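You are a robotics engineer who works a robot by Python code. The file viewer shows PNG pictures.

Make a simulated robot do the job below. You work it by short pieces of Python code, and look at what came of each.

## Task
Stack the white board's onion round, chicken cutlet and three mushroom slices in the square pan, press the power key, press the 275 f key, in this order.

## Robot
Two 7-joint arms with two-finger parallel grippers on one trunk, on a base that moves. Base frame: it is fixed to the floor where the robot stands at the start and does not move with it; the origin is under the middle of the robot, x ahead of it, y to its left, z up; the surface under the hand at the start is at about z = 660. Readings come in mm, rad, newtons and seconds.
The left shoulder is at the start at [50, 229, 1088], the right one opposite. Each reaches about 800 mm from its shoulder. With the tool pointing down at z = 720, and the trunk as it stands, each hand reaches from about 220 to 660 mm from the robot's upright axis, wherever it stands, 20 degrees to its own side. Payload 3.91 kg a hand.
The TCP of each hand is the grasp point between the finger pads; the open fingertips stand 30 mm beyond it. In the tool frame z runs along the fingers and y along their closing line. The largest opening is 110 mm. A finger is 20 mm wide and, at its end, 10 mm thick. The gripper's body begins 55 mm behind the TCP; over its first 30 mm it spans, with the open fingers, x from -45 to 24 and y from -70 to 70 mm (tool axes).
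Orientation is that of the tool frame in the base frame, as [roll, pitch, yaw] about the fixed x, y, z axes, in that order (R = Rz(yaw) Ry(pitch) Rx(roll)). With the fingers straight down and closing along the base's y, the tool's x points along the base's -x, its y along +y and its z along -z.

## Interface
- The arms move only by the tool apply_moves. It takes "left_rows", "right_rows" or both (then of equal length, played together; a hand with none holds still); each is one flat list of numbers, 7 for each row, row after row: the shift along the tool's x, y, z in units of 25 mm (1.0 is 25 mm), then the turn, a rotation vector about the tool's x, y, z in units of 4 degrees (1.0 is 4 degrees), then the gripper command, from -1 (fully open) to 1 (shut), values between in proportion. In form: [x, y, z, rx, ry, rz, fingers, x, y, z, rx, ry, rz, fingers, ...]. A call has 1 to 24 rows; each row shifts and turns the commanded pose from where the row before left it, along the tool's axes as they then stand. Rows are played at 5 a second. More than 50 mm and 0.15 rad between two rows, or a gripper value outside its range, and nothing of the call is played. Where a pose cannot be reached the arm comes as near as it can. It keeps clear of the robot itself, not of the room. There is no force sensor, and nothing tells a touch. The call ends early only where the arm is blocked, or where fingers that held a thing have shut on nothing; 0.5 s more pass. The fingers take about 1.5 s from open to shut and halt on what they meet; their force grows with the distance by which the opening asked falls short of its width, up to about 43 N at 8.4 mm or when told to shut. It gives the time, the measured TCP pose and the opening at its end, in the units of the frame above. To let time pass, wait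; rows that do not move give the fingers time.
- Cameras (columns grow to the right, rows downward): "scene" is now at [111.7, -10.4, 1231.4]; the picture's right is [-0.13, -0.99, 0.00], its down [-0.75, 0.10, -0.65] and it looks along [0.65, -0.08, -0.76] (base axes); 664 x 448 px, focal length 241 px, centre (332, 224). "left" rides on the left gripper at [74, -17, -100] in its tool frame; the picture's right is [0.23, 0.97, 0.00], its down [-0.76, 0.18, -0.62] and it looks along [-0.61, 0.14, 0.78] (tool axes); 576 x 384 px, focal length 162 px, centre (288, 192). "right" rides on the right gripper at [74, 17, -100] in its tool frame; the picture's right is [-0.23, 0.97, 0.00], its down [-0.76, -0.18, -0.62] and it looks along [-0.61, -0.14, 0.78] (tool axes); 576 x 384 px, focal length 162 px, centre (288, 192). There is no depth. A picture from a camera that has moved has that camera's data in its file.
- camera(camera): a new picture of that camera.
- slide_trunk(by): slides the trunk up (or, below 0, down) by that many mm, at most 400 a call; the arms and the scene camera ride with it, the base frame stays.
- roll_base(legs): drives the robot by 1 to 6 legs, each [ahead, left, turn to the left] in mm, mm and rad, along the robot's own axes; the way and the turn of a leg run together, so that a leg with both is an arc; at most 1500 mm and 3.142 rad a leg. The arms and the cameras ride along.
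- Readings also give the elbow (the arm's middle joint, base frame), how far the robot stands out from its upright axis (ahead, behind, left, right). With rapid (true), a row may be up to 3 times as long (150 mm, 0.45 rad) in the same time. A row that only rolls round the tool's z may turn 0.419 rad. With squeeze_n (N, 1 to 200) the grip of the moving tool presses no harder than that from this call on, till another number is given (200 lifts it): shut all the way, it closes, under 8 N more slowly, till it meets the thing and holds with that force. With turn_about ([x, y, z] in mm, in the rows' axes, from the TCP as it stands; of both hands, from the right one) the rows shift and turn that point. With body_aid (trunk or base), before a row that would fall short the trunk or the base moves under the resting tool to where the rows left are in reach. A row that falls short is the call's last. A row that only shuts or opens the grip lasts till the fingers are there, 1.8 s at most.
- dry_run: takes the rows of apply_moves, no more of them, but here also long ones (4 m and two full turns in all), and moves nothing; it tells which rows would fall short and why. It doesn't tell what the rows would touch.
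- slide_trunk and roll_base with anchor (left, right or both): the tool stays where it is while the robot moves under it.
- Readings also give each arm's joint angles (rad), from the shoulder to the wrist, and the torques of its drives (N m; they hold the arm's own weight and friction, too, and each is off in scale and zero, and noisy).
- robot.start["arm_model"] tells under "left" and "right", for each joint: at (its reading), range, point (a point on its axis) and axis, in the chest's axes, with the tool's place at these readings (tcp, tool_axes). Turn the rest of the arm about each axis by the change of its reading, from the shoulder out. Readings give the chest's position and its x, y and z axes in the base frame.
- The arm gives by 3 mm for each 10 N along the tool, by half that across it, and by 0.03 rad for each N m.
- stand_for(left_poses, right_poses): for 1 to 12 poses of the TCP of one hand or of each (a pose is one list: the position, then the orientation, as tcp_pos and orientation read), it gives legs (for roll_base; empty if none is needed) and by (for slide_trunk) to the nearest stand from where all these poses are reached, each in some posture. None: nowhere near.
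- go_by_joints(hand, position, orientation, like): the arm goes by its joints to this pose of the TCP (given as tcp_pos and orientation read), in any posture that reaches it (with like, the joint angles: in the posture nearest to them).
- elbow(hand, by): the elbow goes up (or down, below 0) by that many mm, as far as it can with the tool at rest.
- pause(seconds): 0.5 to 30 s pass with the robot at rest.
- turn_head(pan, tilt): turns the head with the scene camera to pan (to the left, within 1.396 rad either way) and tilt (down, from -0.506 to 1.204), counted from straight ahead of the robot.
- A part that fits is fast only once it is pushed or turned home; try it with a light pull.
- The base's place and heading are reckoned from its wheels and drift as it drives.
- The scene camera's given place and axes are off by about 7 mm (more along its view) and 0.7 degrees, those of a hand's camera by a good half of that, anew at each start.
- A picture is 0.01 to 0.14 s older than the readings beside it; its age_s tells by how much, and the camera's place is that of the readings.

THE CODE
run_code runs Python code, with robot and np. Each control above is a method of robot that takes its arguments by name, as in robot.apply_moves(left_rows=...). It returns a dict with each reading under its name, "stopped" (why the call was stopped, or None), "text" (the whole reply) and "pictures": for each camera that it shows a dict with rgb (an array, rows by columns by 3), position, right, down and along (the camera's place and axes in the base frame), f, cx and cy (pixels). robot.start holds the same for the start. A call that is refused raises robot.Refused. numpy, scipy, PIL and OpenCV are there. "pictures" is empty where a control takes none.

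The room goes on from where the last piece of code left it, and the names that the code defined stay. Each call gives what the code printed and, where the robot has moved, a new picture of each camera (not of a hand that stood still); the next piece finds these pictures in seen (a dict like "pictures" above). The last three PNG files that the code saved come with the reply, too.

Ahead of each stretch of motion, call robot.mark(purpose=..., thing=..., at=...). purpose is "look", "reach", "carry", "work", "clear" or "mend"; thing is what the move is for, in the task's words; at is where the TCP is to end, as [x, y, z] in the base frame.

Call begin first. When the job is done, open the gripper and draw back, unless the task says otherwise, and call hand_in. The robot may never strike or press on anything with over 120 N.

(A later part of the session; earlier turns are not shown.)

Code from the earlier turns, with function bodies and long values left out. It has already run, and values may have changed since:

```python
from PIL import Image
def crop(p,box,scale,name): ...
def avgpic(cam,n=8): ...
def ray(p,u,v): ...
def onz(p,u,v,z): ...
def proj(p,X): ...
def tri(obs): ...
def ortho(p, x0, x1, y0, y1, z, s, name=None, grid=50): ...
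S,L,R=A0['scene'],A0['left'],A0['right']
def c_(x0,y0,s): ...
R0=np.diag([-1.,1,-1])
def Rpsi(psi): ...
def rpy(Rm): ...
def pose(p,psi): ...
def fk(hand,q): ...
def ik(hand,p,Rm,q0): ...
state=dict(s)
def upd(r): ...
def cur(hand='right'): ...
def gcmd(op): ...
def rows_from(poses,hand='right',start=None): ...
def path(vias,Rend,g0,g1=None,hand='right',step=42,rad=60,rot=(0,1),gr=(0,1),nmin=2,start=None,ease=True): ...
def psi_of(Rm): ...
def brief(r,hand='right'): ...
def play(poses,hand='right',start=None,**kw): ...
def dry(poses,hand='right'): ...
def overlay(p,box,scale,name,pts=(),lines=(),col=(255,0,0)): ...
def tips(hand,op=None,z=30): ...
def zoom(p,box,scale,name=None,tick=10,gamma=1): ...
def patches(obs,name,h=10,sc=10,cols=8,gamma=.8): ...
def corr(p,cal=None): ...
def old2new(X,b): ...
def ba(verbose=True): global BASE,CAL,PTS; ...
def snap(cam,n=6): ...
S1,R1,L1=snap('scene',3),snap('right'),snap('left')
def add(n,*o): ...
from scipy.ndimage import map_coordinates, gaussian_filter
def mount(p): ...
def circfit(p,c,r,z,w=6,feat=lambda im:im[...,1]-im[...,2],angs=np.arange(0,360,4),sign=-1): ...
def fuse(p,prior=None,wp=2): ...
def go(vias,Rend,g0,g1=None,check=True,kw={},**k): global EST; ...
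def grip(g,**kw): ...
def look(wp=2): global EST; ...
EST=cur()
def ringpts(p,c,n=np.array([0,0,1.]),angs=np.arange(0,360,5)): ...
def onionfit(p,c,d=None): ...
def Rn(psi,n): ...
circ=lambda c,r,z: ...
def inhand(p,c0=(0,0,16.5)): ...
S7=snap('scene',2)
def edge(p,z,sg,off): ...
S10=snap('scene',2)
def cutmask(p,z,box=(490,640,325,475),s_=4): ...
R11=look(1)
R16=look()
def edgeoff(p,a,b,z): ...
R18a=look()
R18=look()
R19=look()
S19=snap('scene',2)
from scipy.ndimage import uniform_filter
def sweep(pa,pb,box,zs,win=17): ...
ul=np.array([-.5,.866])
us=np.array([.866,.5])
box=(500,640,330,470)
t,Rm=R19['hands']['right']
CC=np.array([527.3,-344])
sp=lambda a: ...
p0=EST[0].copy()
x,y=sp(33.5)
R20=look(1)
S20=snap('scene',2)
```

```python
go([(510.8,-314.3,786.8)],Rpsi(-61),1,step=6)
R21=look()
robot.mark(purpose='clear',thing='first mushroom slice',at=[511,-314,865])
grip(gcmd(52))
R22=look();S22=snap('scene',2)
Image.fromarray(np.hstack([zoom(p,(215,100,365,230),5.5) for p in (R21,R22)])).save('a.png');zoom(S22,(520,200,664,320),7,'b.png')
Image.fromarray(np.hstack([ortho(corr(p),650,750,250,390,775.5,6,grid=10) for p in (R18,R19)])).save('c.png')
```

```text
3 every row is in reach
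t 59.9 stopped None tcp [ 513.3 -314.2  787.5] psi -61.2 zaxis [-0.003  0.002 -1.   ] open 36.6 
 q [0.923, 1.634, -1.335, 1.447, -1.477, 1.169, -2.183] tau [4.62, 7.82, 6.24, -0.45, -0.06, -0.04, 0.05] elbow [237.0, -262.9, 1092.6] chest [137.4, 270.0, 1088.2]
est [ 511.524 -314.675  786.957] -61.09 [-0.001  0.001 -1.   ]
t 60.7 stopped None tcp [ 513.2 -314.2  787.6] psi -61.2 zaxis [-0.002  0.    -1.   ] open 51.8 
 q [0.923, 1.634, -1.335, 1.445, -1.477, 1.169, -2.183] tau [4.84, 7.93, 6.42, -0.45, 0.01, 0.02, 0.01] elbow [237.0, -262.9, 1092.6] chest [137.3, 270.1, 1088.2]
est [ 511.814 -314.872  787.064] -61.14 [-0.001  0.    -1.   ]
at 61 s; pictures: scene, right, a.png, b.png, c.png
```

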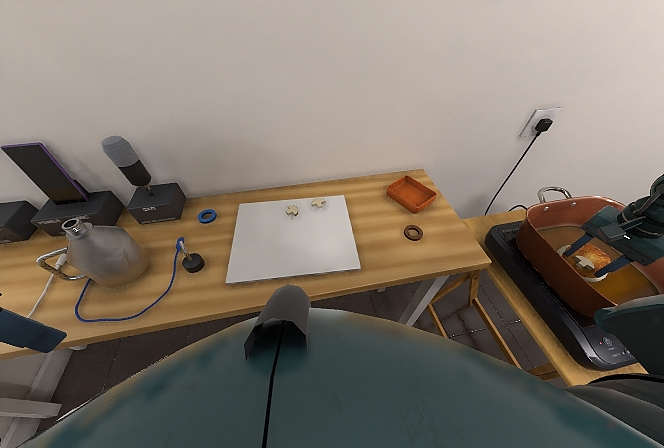

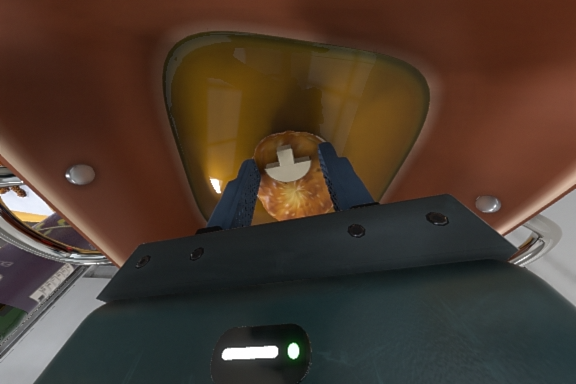

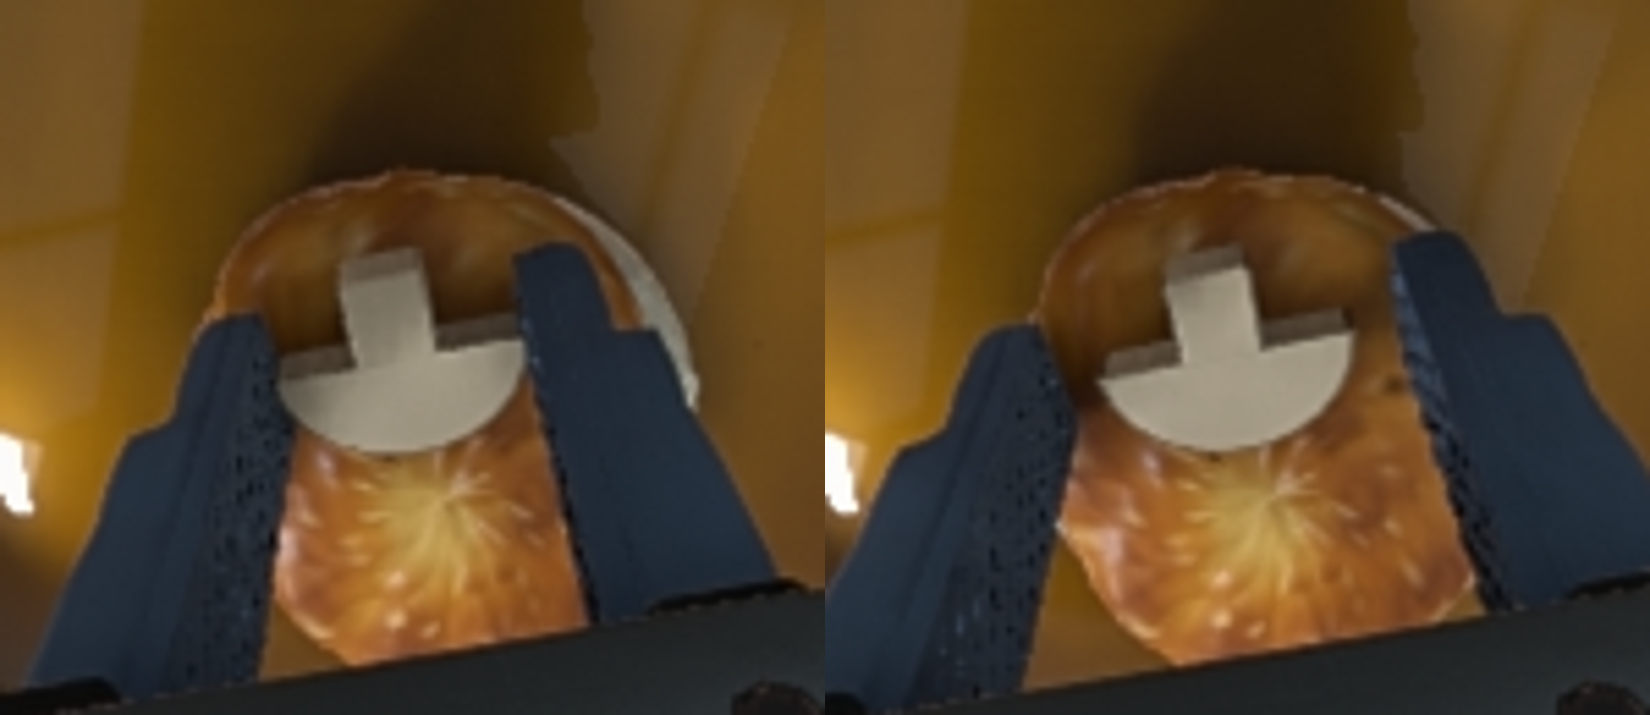

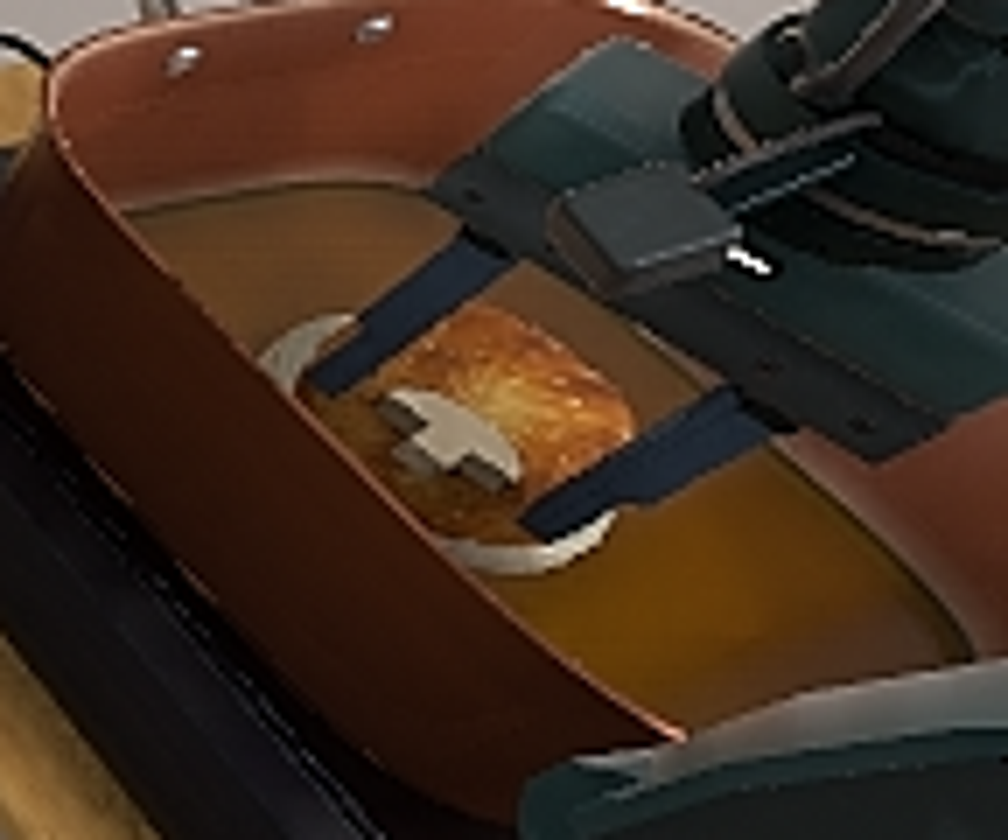

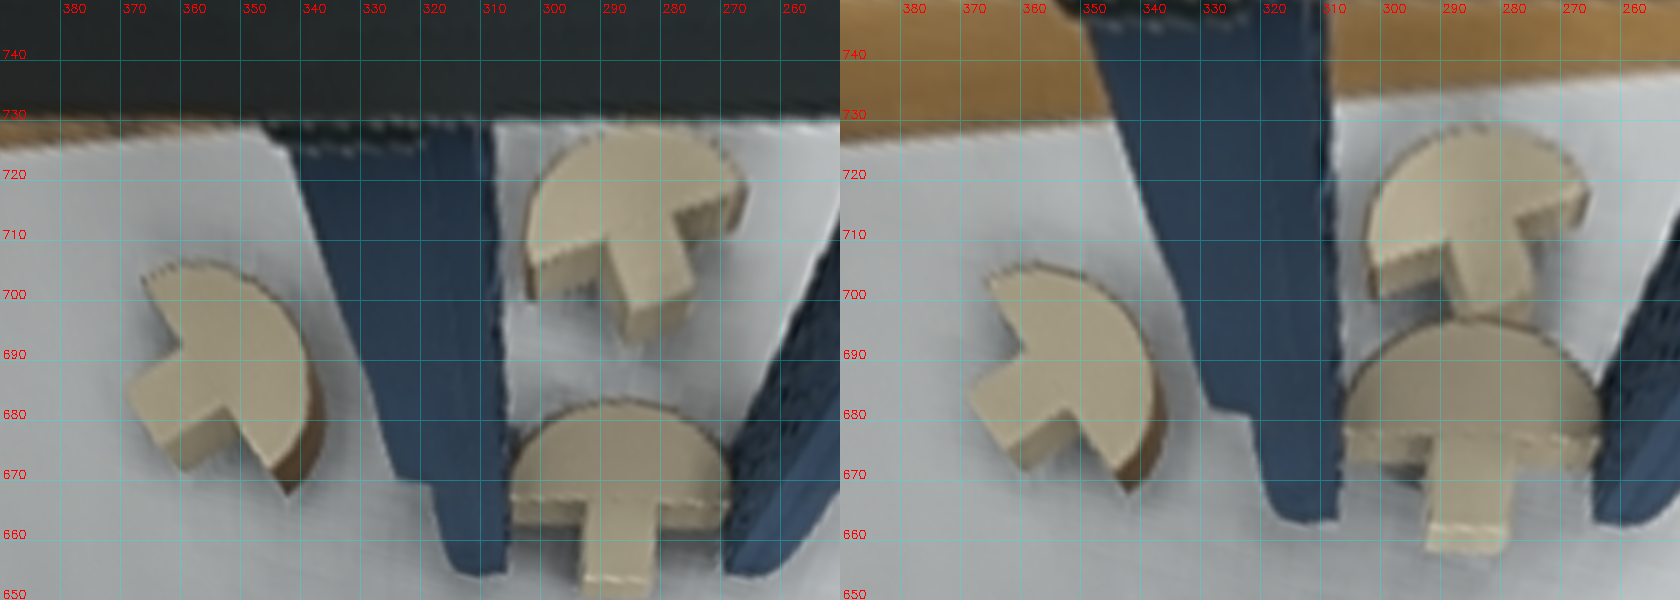

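```python
def go2(vias,Rend,g0,g1=None,slow=(5,2),**k):
    """as go, but the last millimetres of the descent are slow"""
    global EST
    end=np.array(vias[-1],float);ps=path(list(vias[:-1])+[end+[0,0,sum(slow)]],Rend,g0,g1,start=EST,**k)
    for d in slow: ps.append((ps[-1][0]-[0,0,d],Rend,ps[-1][2]))
    r=dry(ps);assert 'every row' in r['text'];print('rows',len(ps))
    r=play(ps,start=EST);assert not r['stopped'],r['stopped'];EST=ps[-1][:2]
def toolview(p,dz,name=None,xr=(-50,50),yr=(-45,45),s_=7):
    t,Rm=p['hands']['right'];q=corr(p);M=R0@Rm.T
    for k in('right','down','along'): q[k]=M@q[k]
    q['position']=M@(q['position']-t);return ortho(q,*xr,*yr,-dz,s_,name,grid=10)
p0=EST[0].copy()
robot.mark(purpose='reach',thing='second mushroom slice',at=[687.5,354.7,800.5])
go2([(p0[0],p0[1],876),(687.5,354.7,876),(687.5,354.7,800.5)],Rpsi(-55.6),gcmd(52),gcmd(56),rot=(.2,.8),gr=(.2,.25),rad=50,step=46)
R23=look(1);S23=snap('scene',2)
Image.fromarray(np.hstack([toolview(p,25) for p in (R18a,R23)])).save('a.png')
```

```text
22 every row is in reach
rows 22
t 65.4 stopped None tcp [688.2 354.9 800.4] psi -55.6 zaxis [ 0.008  0.    -1.   ] open 56.2 
 q [1.304, -0.094, -1.389, 0.784, -1.908, 1.52, -1.216] tau [14.94, -1.5, 4.59, 2.03, 0.02, -0.07, 0.0] elbow [499.7, 120.0, 1010.1] chest [136.6, 268.3, 1088.2]
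est [687.668 354.815 800.227] -55.64 [ 0.004  0.001 -1.   ]
at 65 s; pictures: scene, right, a.png
```

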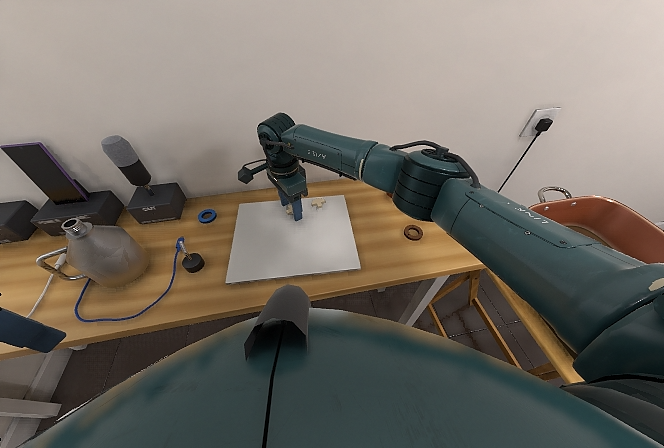

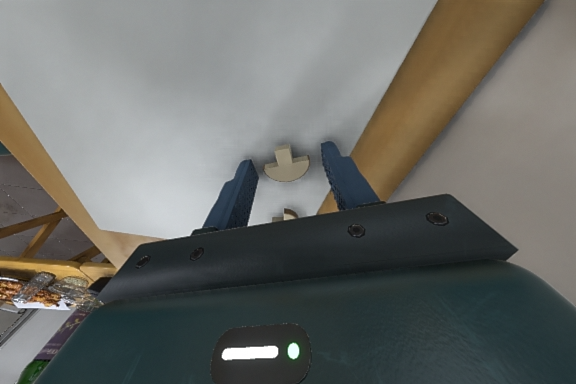

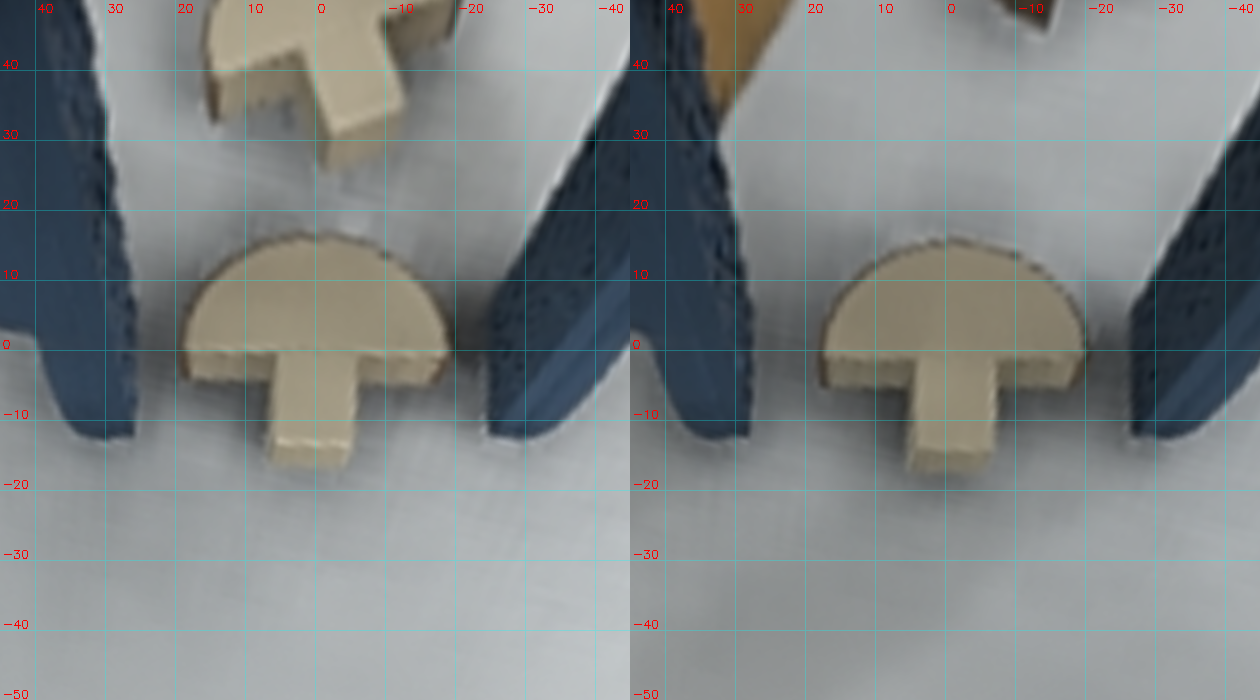

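```python
grip(1,squeeze_n=30);assert 34<state['right_opening']<39
R24=look()
p0=EST[0].copy();x,y=np.array([511.8,-314.9])-32*ul
robot.mark(purpose='carry',thing='second mushroom slice',at=[float(x),float(y),787])
go([(p0[0],p0[1],872),(x,y,872),(x,y,802)],Rpsi(-61),1,rot=(.1,.8),rad=50,step=38)
R25=look(1);S25=snap('scene',2)
zoom(R25,(180,70,400,240),5,'a.png');zoom(S25,(520,200,664,320),7,'b.png')
Image.fromarray(np.hstack([toolview(R25,dz,xr=(-60,60)) for dz in (25,EST[0][2]-762,EST[0][2]-755)])).save('c.png')
```

```text
t 67.0 stopped None tcp [688.  355.  800.3] psi -55.6 zaxis [ 0.008  0.    -1.   ] open 36.8 
 q [1.304, -0.094, -1.389, 0.785, -1.908, 1.52, -1.216] tau [15.08, -1.25, 4.72, 1.88, 0.0, 0.01, -0.01] elbow [499.7, 120.0, 1010.1] chest [136.6, 268.3, 1088.2]
est [687.637 354.899 800.137] -55.65 [ 0.006  0.001 -1.   ]
24 every row is in reach
t 72.2 stopped None tcp [ 529.8 -343.3  801.7] psi -60.9 zaxis [-0.005 -0.002 -1.   ] open 36.8 
 q [0.929, 1.571, -1.25, 1.276, -1.477, 1.265, -2.295] tau [5.38, 8.71, 6.17, -0.24, 0.1, -0.06, 0.02] elbow [257.1, -261.1, 1081.2] chest [136.6, 268.2, 1087.9]
est [ 528.721 -343.283  802.007] -60.96 [-0.003 -0.001 -1.   ]
at 72 s; pictures: scene, right, a.png, b.png, c.png
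```

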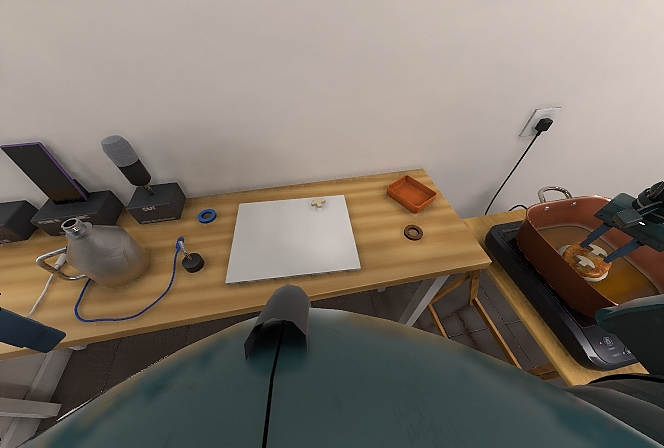

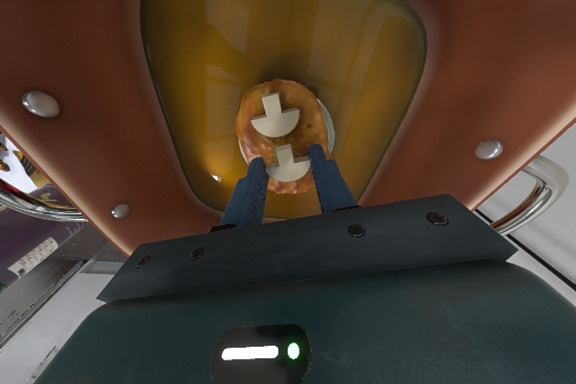

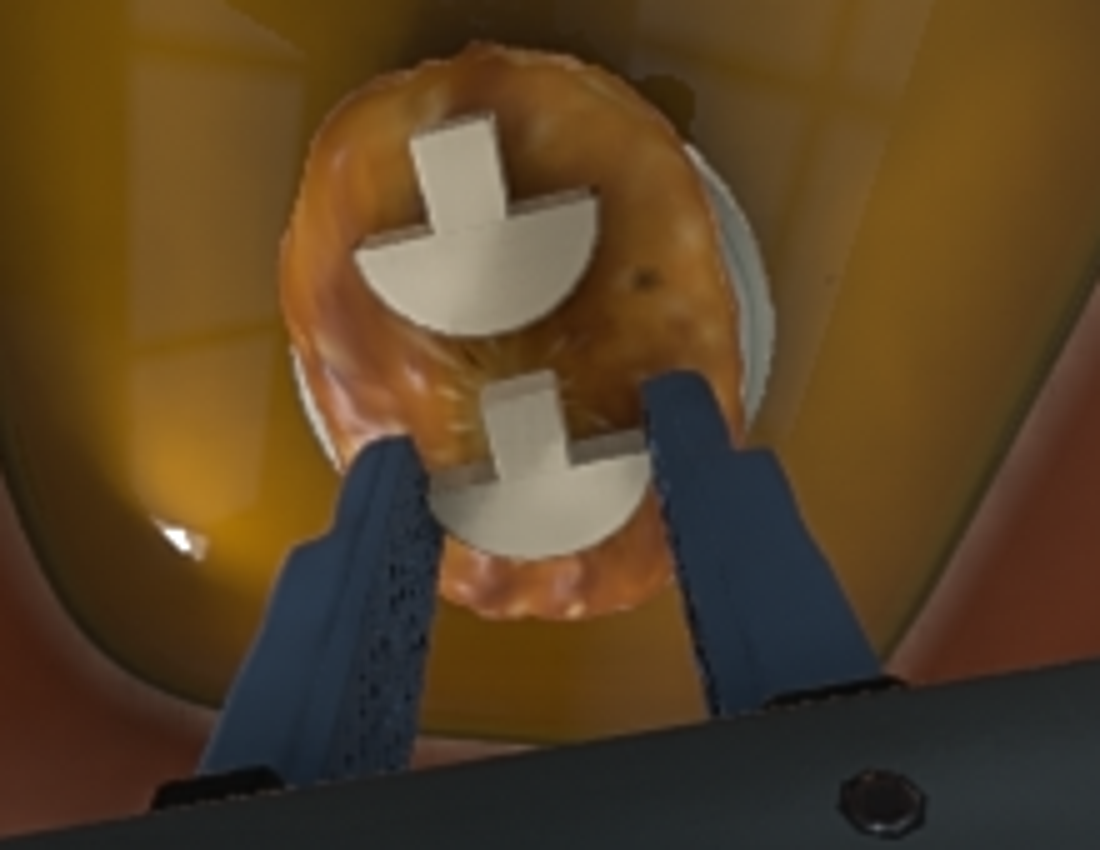

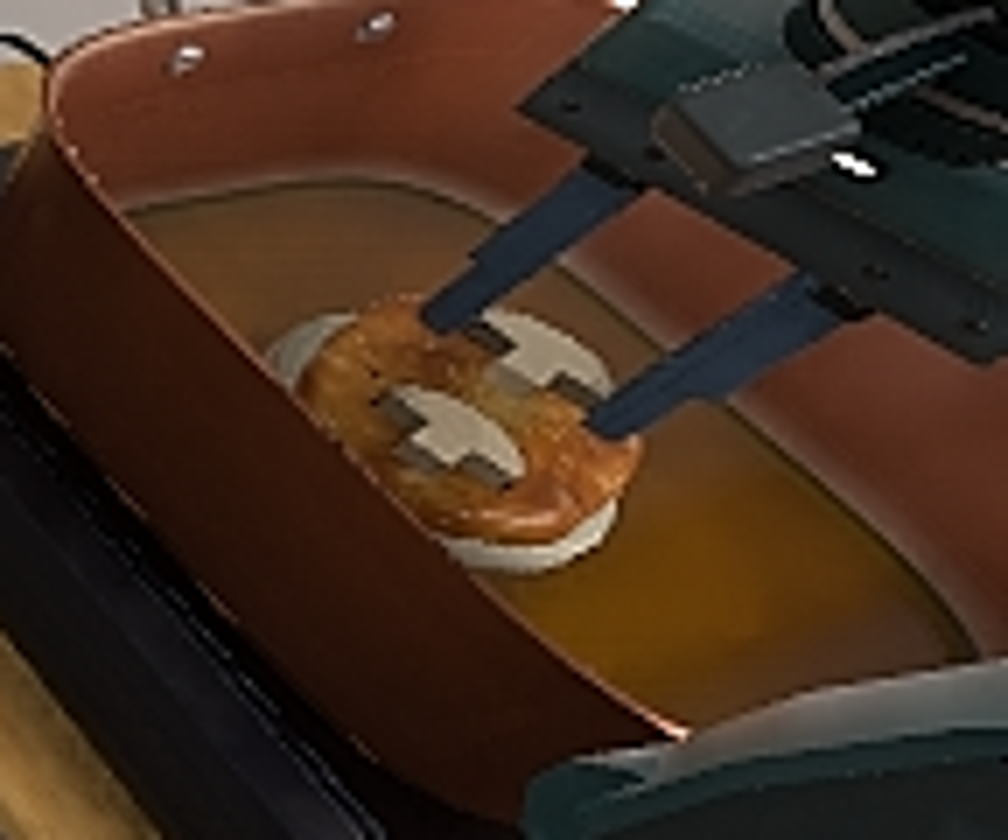

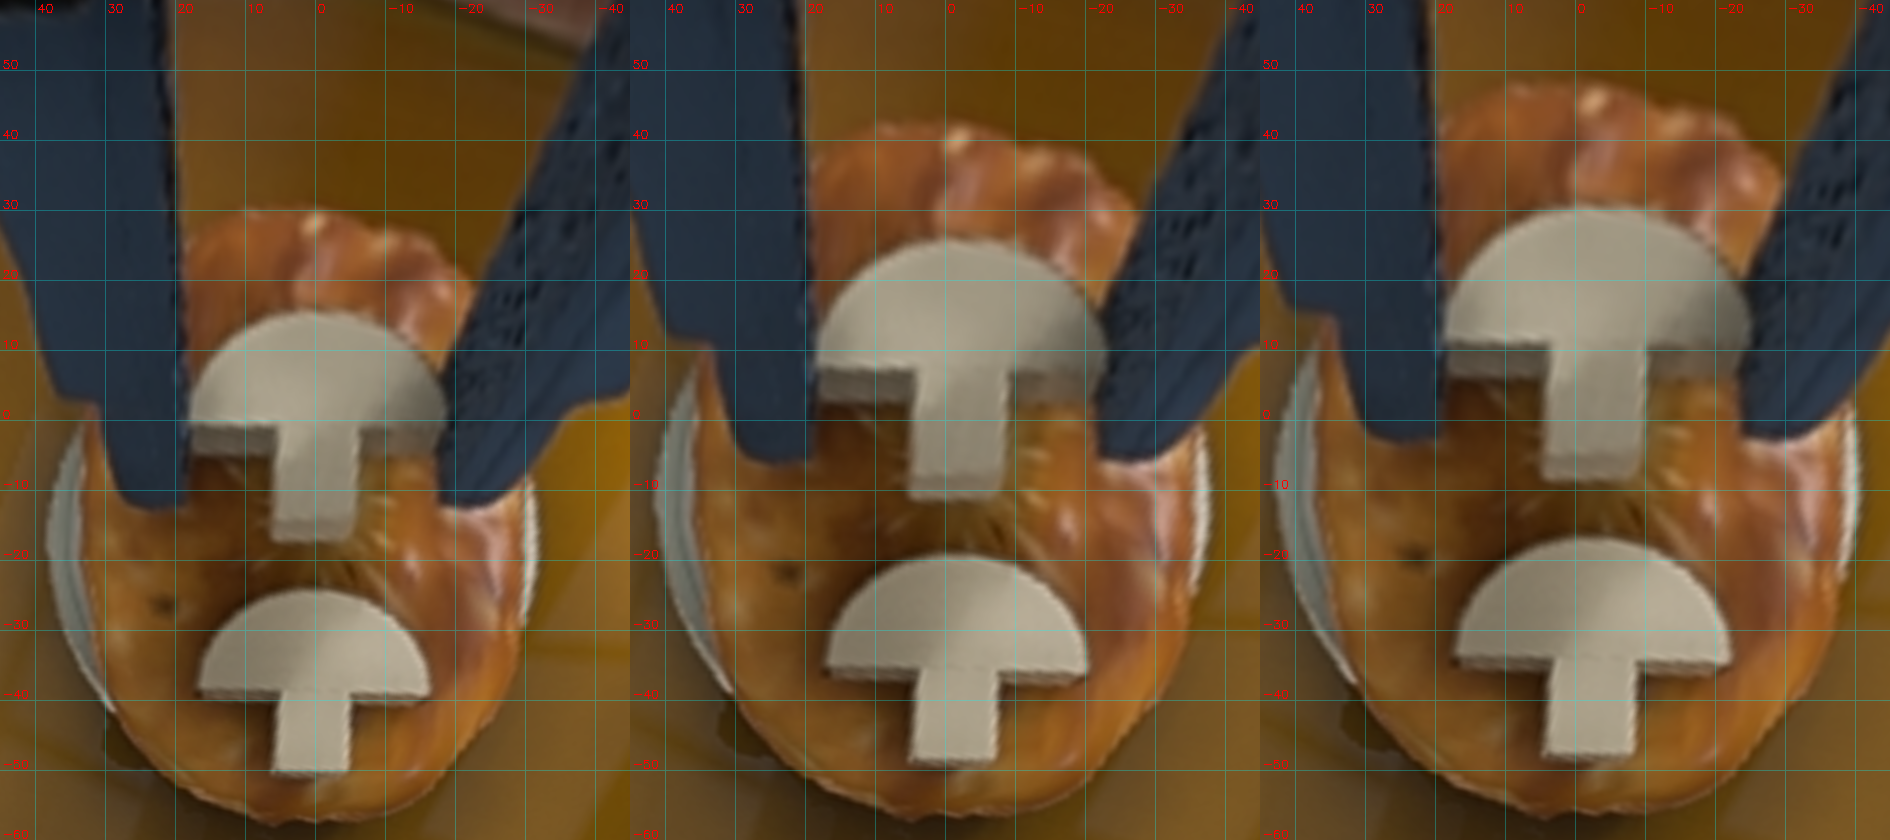

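```python
x,y=EST[0][:2]+2.7*ul-0.8*us
go([(x,y,787)],Rpsi(-61),1,step=6)
robot.mark(purpose='clear',thing='second mushroom slice',at=[float(x),float(y),865])
grip(gcmd(52))
R26=look();S26=snap('scene',2);P2=EST[0].copy()
zoom(R26,(180,70,400,240),5,'a.png');zoom(S26,(520,200,664,320),7,'b.png');toolview(R26,25,'c.png',xr=(-60,60));
```

```text
3 every row is in reach
t 73.2 stopped None tcp [ 525.7 -339.5  789.2] psi -61.0 zaxis [-0.002 -0.001 -1.   ] open 36.8 
 q [0.902, 1.571, -1.271, 1.288, -1.464, 1.218, -2.286] tau [5.2, 8.92, 6.04, -0.68, 0.04, -0.08, -0.03] elbow [254.5, -265.4, 1082.1] chest [136.5, 268.3, 1087.9]
t 73.7 stopped None tcp [ 525.7 -339.5  789.1] psi -61.0 zaxis [-0.002 -0.001 -1.   ] open 51.9 
 q [0.901, 1.571, -1.271, 1.29, -1.464, 1.216, -2.286] tau [5.58, 8.72, 6.17, -0.69, 0.0, 0.03, 0.02] elbow [254.5, -265.4, 1082.1] chest [136.6, 268.3, 1087.9]
est [ 526.39  -340.546  787.755] -61.01 [-0.001 -0.001 -1.   ]
at 74 s; pictures: scene, right, a.png, b.png, c.png
```

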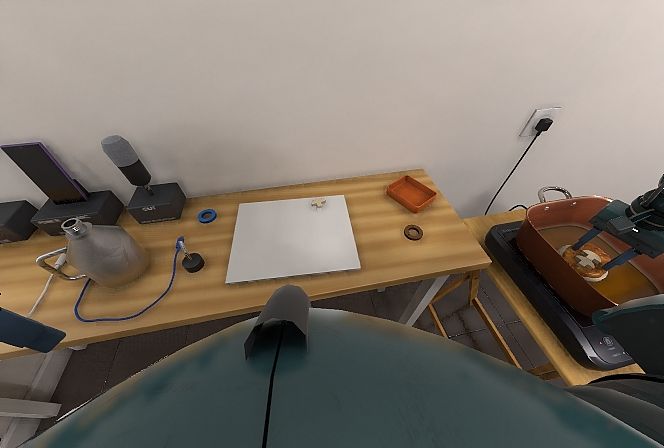

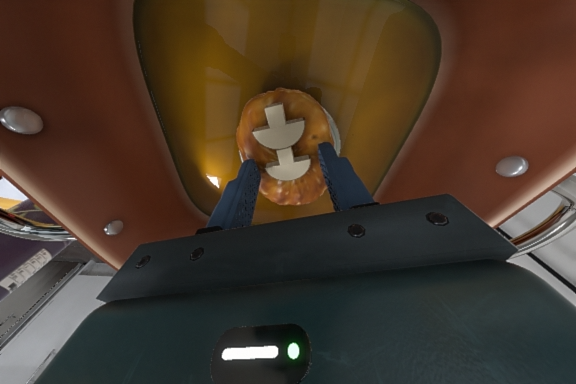

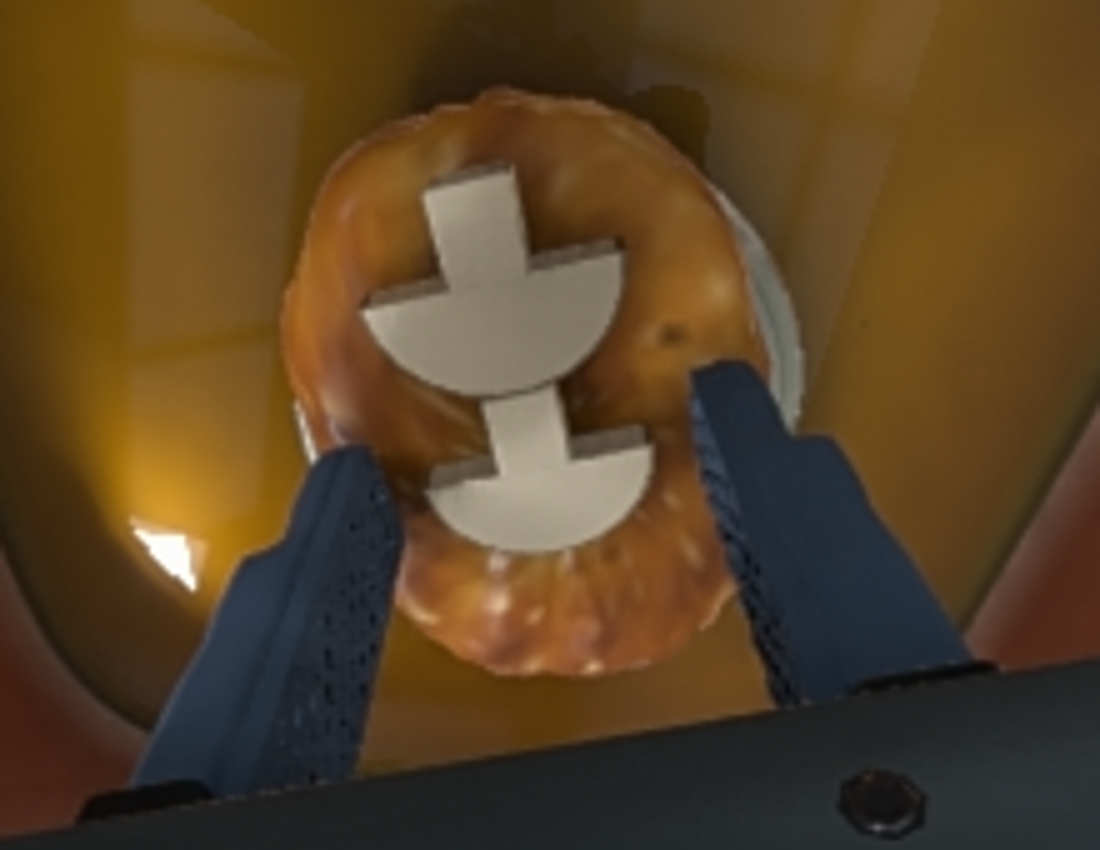

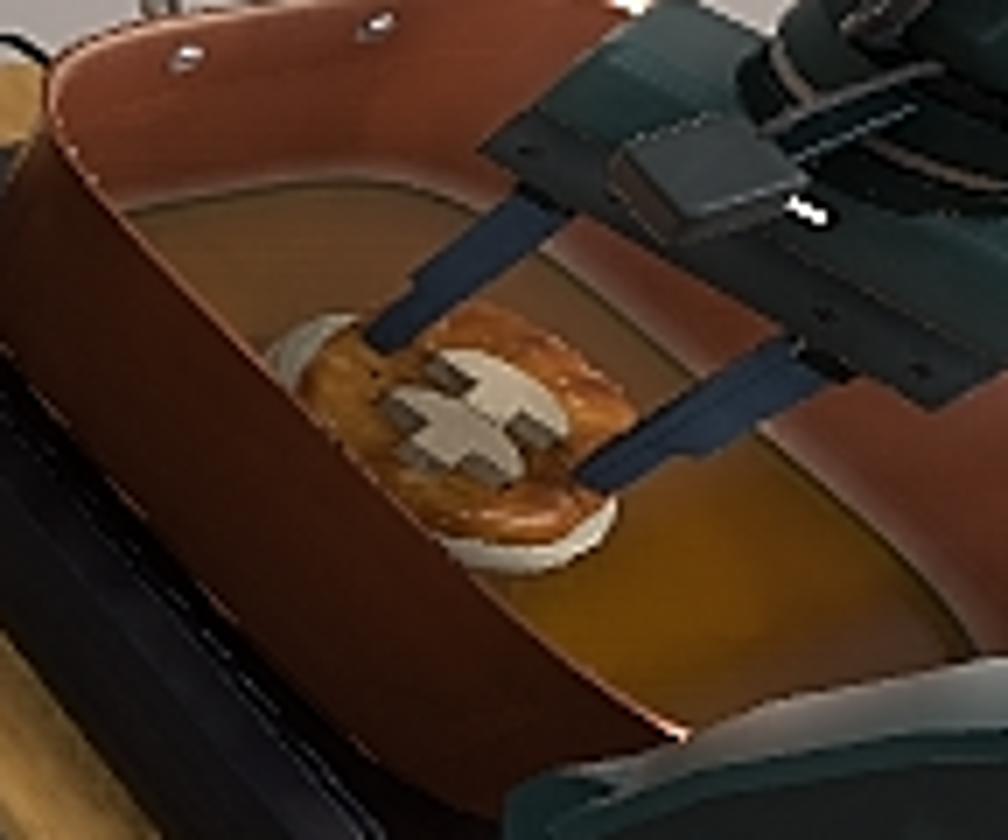

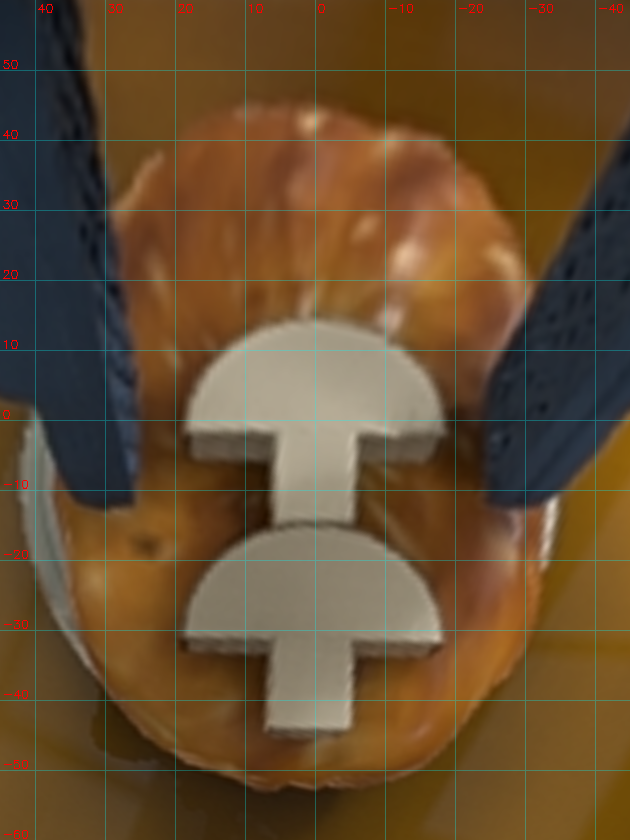

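```python
p0=EST[0].copy()
robot.mark(purpose='reach',thing='third mushroom slice',at=[712.5,283.8,800.5])
go2([(p0[0],p0[1],876),(712.5,283.8,876),(712.5,283.8,800.5)],Rpsi(18.4),gcmd(52),gcmd(56),rot=(.22,.9),gr=(.2,.25),rad=50,step=46)
R27=look(1);S27=snap('scene',2)
Image.fromarray(np.hstack([toolview(p,25) for p in (R23,R27)])).save('a.png')
```

```text
22 every row is in reach
rows 22
t 78.4 stopped None tcp [712.2 284.6 804.6] psi 18.4 zaxis [ 0.002  0.004 -1.   ] open 55.7 
 q [1.311, 0.098, -1.391, 0.916, -1.868, 1.527, -2.571] tau [15.32, -0.53, 4.98, 1.38, -0.03, -0.06, -0.04] elbow [506.1, 60.0, 1012.4] chest [138.1, 269.5, 1089.1]
est [712.316 283.859 803.14 ] 18.38 [ 0.001  0.002 -1.   ]
at 78 s; pictures: scene, right, a.png
```

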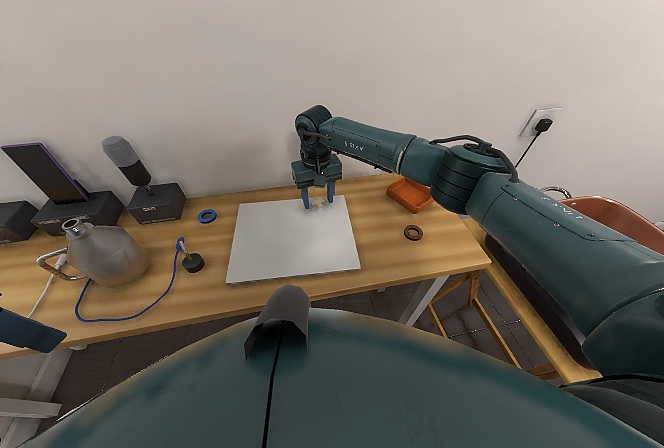

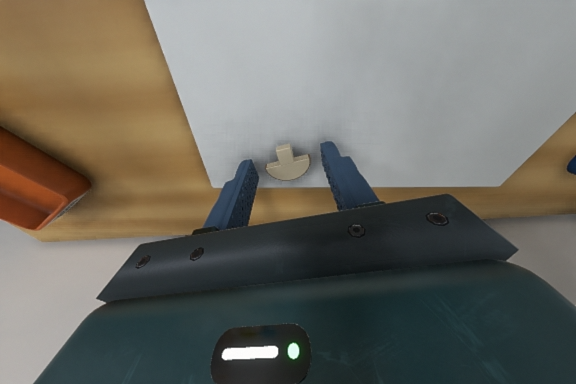

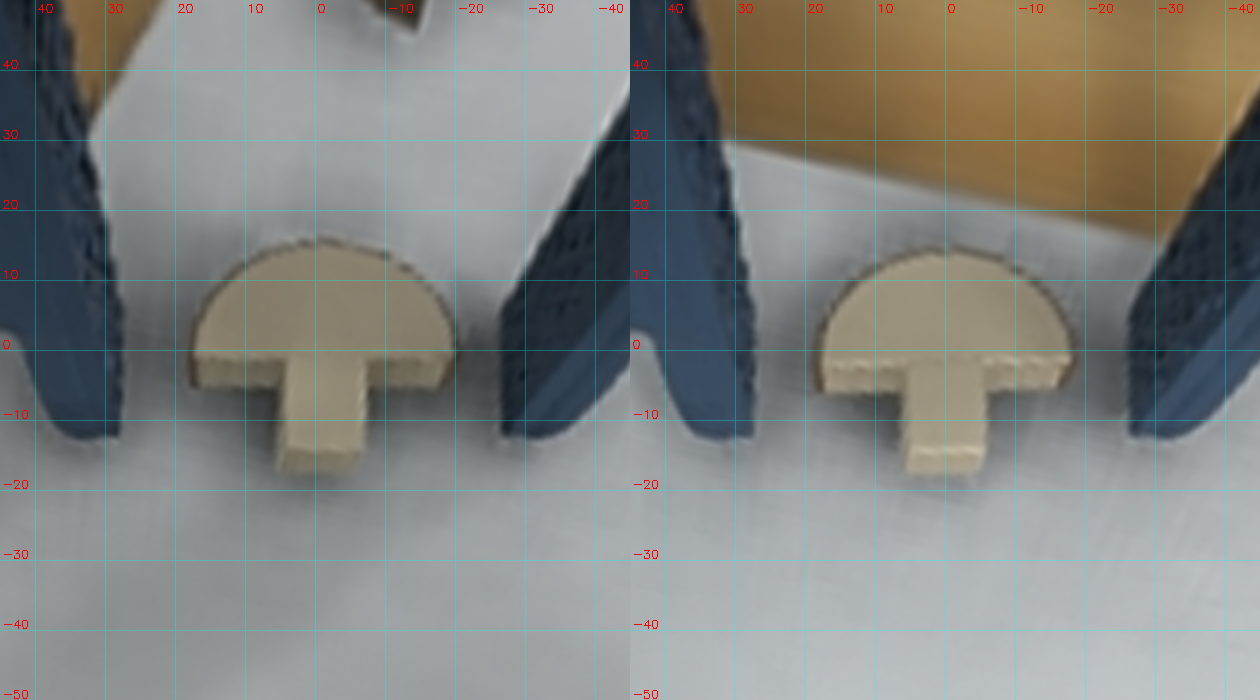

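```python
tgt=(EST[0]-[0,0,2.8],EST[1])
r=play([(*tgt,gcmd(50))],start=EST);EST=tgt
grip(1,squeeze_n=30);assert 34<state['right_opening']<39
R28=look()
p0=EST[0].copy();x,y=P2[:2]-31*ul+1*us
robot.mark(purpose='carry',thing='third mushroom slice',at=[float(x),float(y),787])
go([(p0[0],p0[1],872),(x,y,872),(x,y,802)],Rpsi(-61),1,rot=(.06,.7),rad=50,step=38)
R29=look(1);S29=snap('scene',2)
zoom(R29,(180,30,400,240),5,'a.png');zoom(S29,(520,200,664,320),7,'b.png')
Image.fromarray(np.hstack([toolview(R29,dz,xr=(-90,40)) for dz in (25,EST[0][2]-762,EST[0][2]-755)])).save('c.png')
```

```text
t 79.1 stopped None tcp [712.5 283.9 801.3] psi 18.4 zaxis [ 0.002  0.004 -1.   ] open 49.4 
 q [1.306, 0.096, -1.395, 0.911, -1.869, 1.522, -2.573] tau [15.58, -0.88, 5.15, 1.77, 0.02, 0.0, 0.04] elbow [506.1, 59.9, 1011.5] chest [138.0, 269.5, 1089.1]
t 80.4 stopped None tcp [712.5 283.9 801.3] psi 18.4 zaxis [ 0.002  0.004 -1.   ] open 36.5 
 q [1.306, 0.096, -1.395, 0.911, -1.869, 1.522, -2.573] tau [15.64, -0.4, 5.25, 1.6, 0.04, 0.02, 0.0] elbow [506.1, 59.9, 1011.5] chest [138.1, 269.5, 1089.1]
est [711.923 284.07  800.754] 18.39 [ 0.002  0.003 -1.   ]
23 every row is in reach
t 85.4 stopped None tcp [ 542.4 -369.6  799.5] psi -60.9 zaxis [ 0.004  0.003 -1.   ] open 36.5 
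 q [0.918, 1.491, -1.196, 1.091, -1.482, 1.304, -2.412] tau [5.75, 8.49, 5.69, -0.54, 0.05, -0.03, 0.03] elbow [274.1, -254.6, 1068.4] chest [136.7, 268.7, 1086.7]
est [ 542.266 -368.64   800.141] -60.89 [ 0.002  0.002 -1.   ]
at 85 s; pictures: scene, right, a.png, b.png, c.png
```

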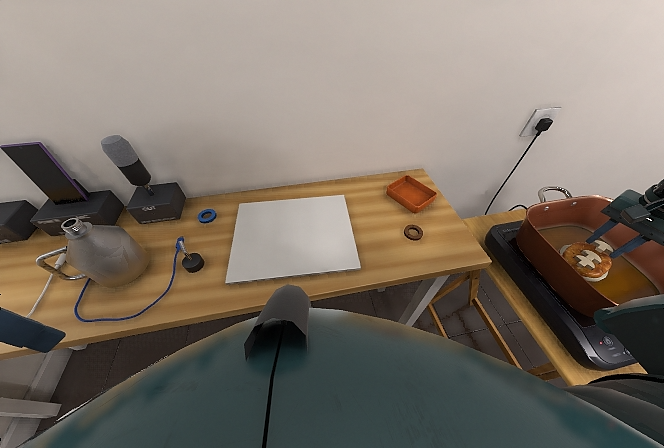

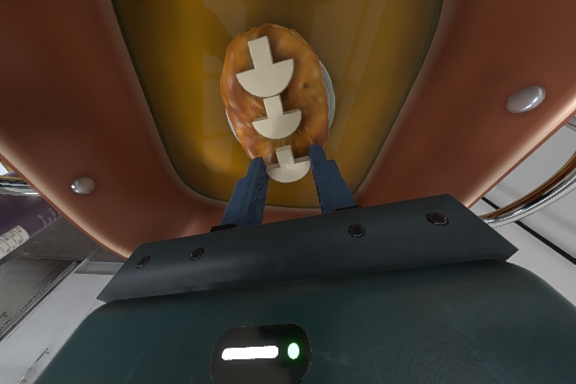

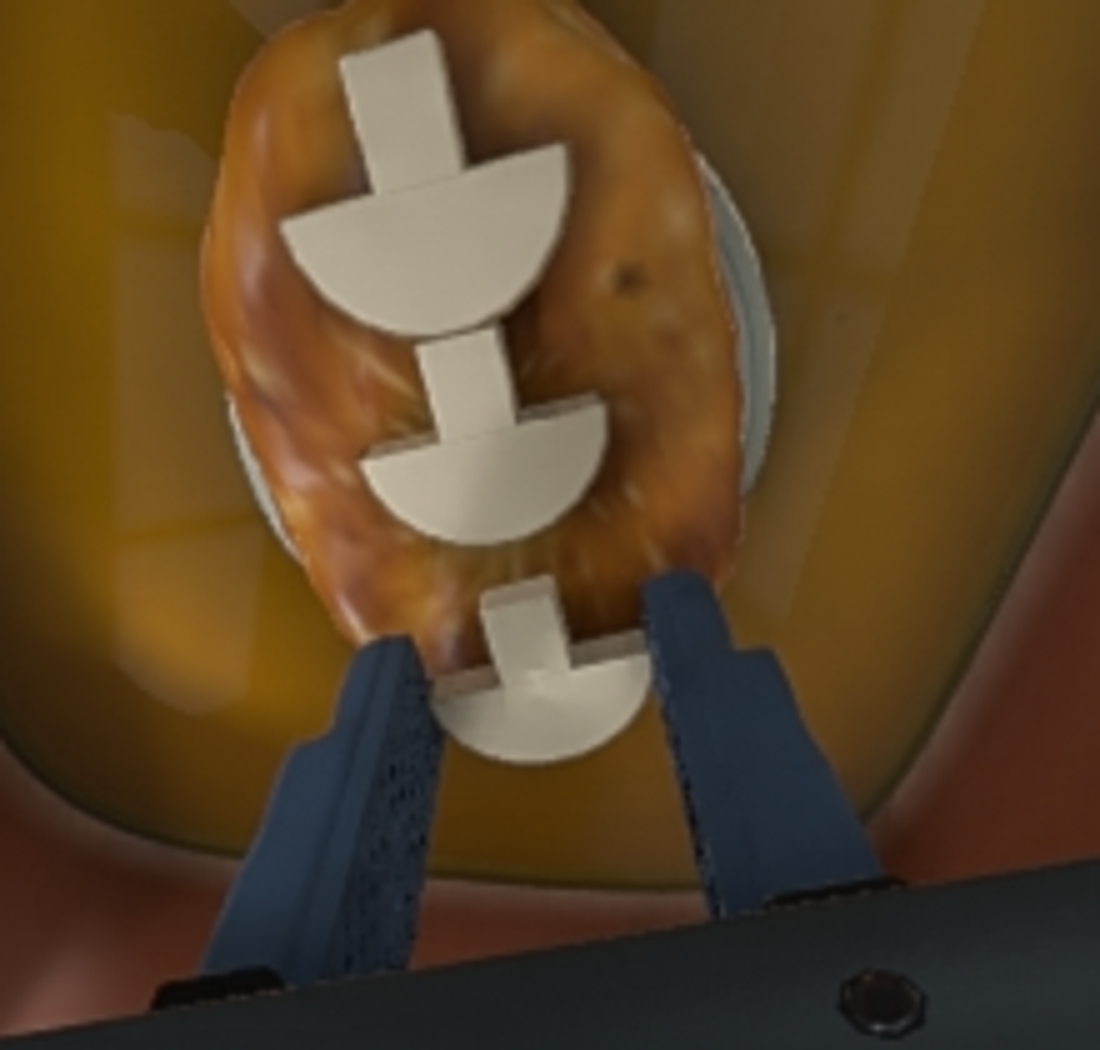

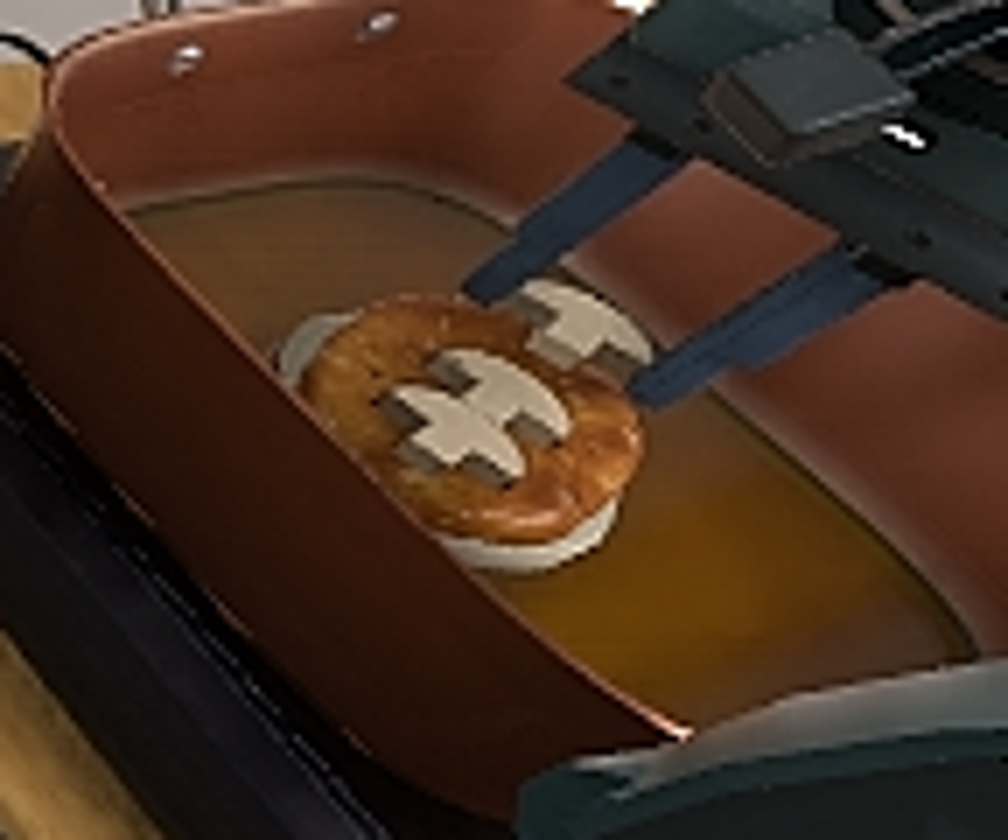

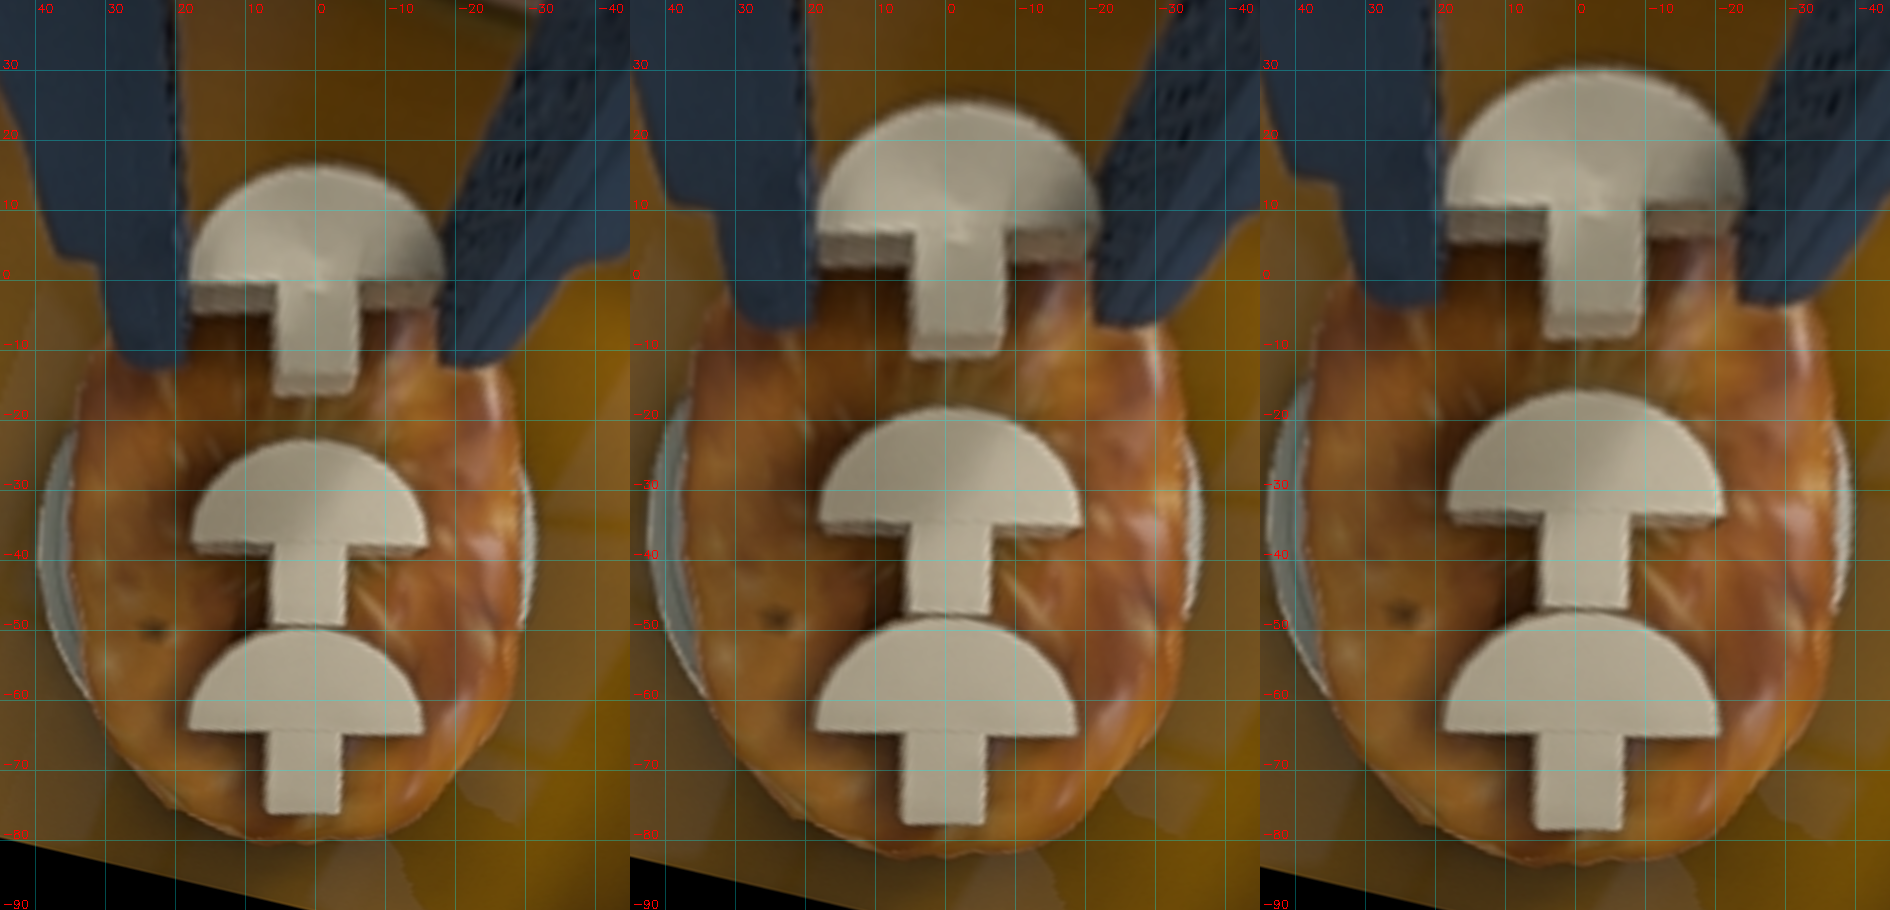

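```python
x,y=EST[0][:2]+2.0*ul+0.8*us
go([(x,y,EST[0][2]-13.2)],Rpsi(-61),1,step=6)
robot.mark(purpose='clear',thing='third mushroom slice',at=[float(x),float(y),870])
grip(gcmd(52))
R30=look();S30=snap('scene',4)
zoom(R30,(180,30,400,240),5,'a.png');zoom(S30,(520,200,664,380),6,'b.png',gamma=.7)
def gam(p,g=.6): q=dict(p);q['rgb']=255*(np.clip(p['rgb'],0,255)/255)**g;return q
Image.fromarray(np.vstack([ortho(gam(corr(p)),320,410,-480,-240,711,5,grid=0) for p in (S,R,R1,S7)])).save('c.png')
```

```text
3 every row is in reach
t 86.2 stopped None tcp [ 543.4 -365.2  787.6] psi -60.9 zaxis [ 0.001  0.004 -1.   ] open 36.5 
 q [0.895, 1.484, -1.208, 1.1, -1.473, 1.269, -2.4] tau [6.12, 9.37, 5.73, -0.27, 0.02, -0.02, 0.03] elbow [273.8, -259.1, 1063.9] chest [136.8, 268.7, 1086.6]
t 86.8 stopped None tcp [ 543.4 -365.1  787.7] psi -61.2 zaxis [ 0.001  0.004 -1.   ] open 51.7 
 q [0.895, 1.485, -1.208, 1.1, -1.473, 1.269, -2.389] tau [5.7, 9.24, 5.89, -0.57, 0.02, 0.03, 0.0] elbow [273.8, -259.1, 1063.9] chest [136.8, 268.7, 1086.6]
est [ 542.097 -366.016  787.147] -61.15 [ 0.     0.001 -1.   ]
at 87 s; pictures: scene, right, a.png, b.png, c.png
```

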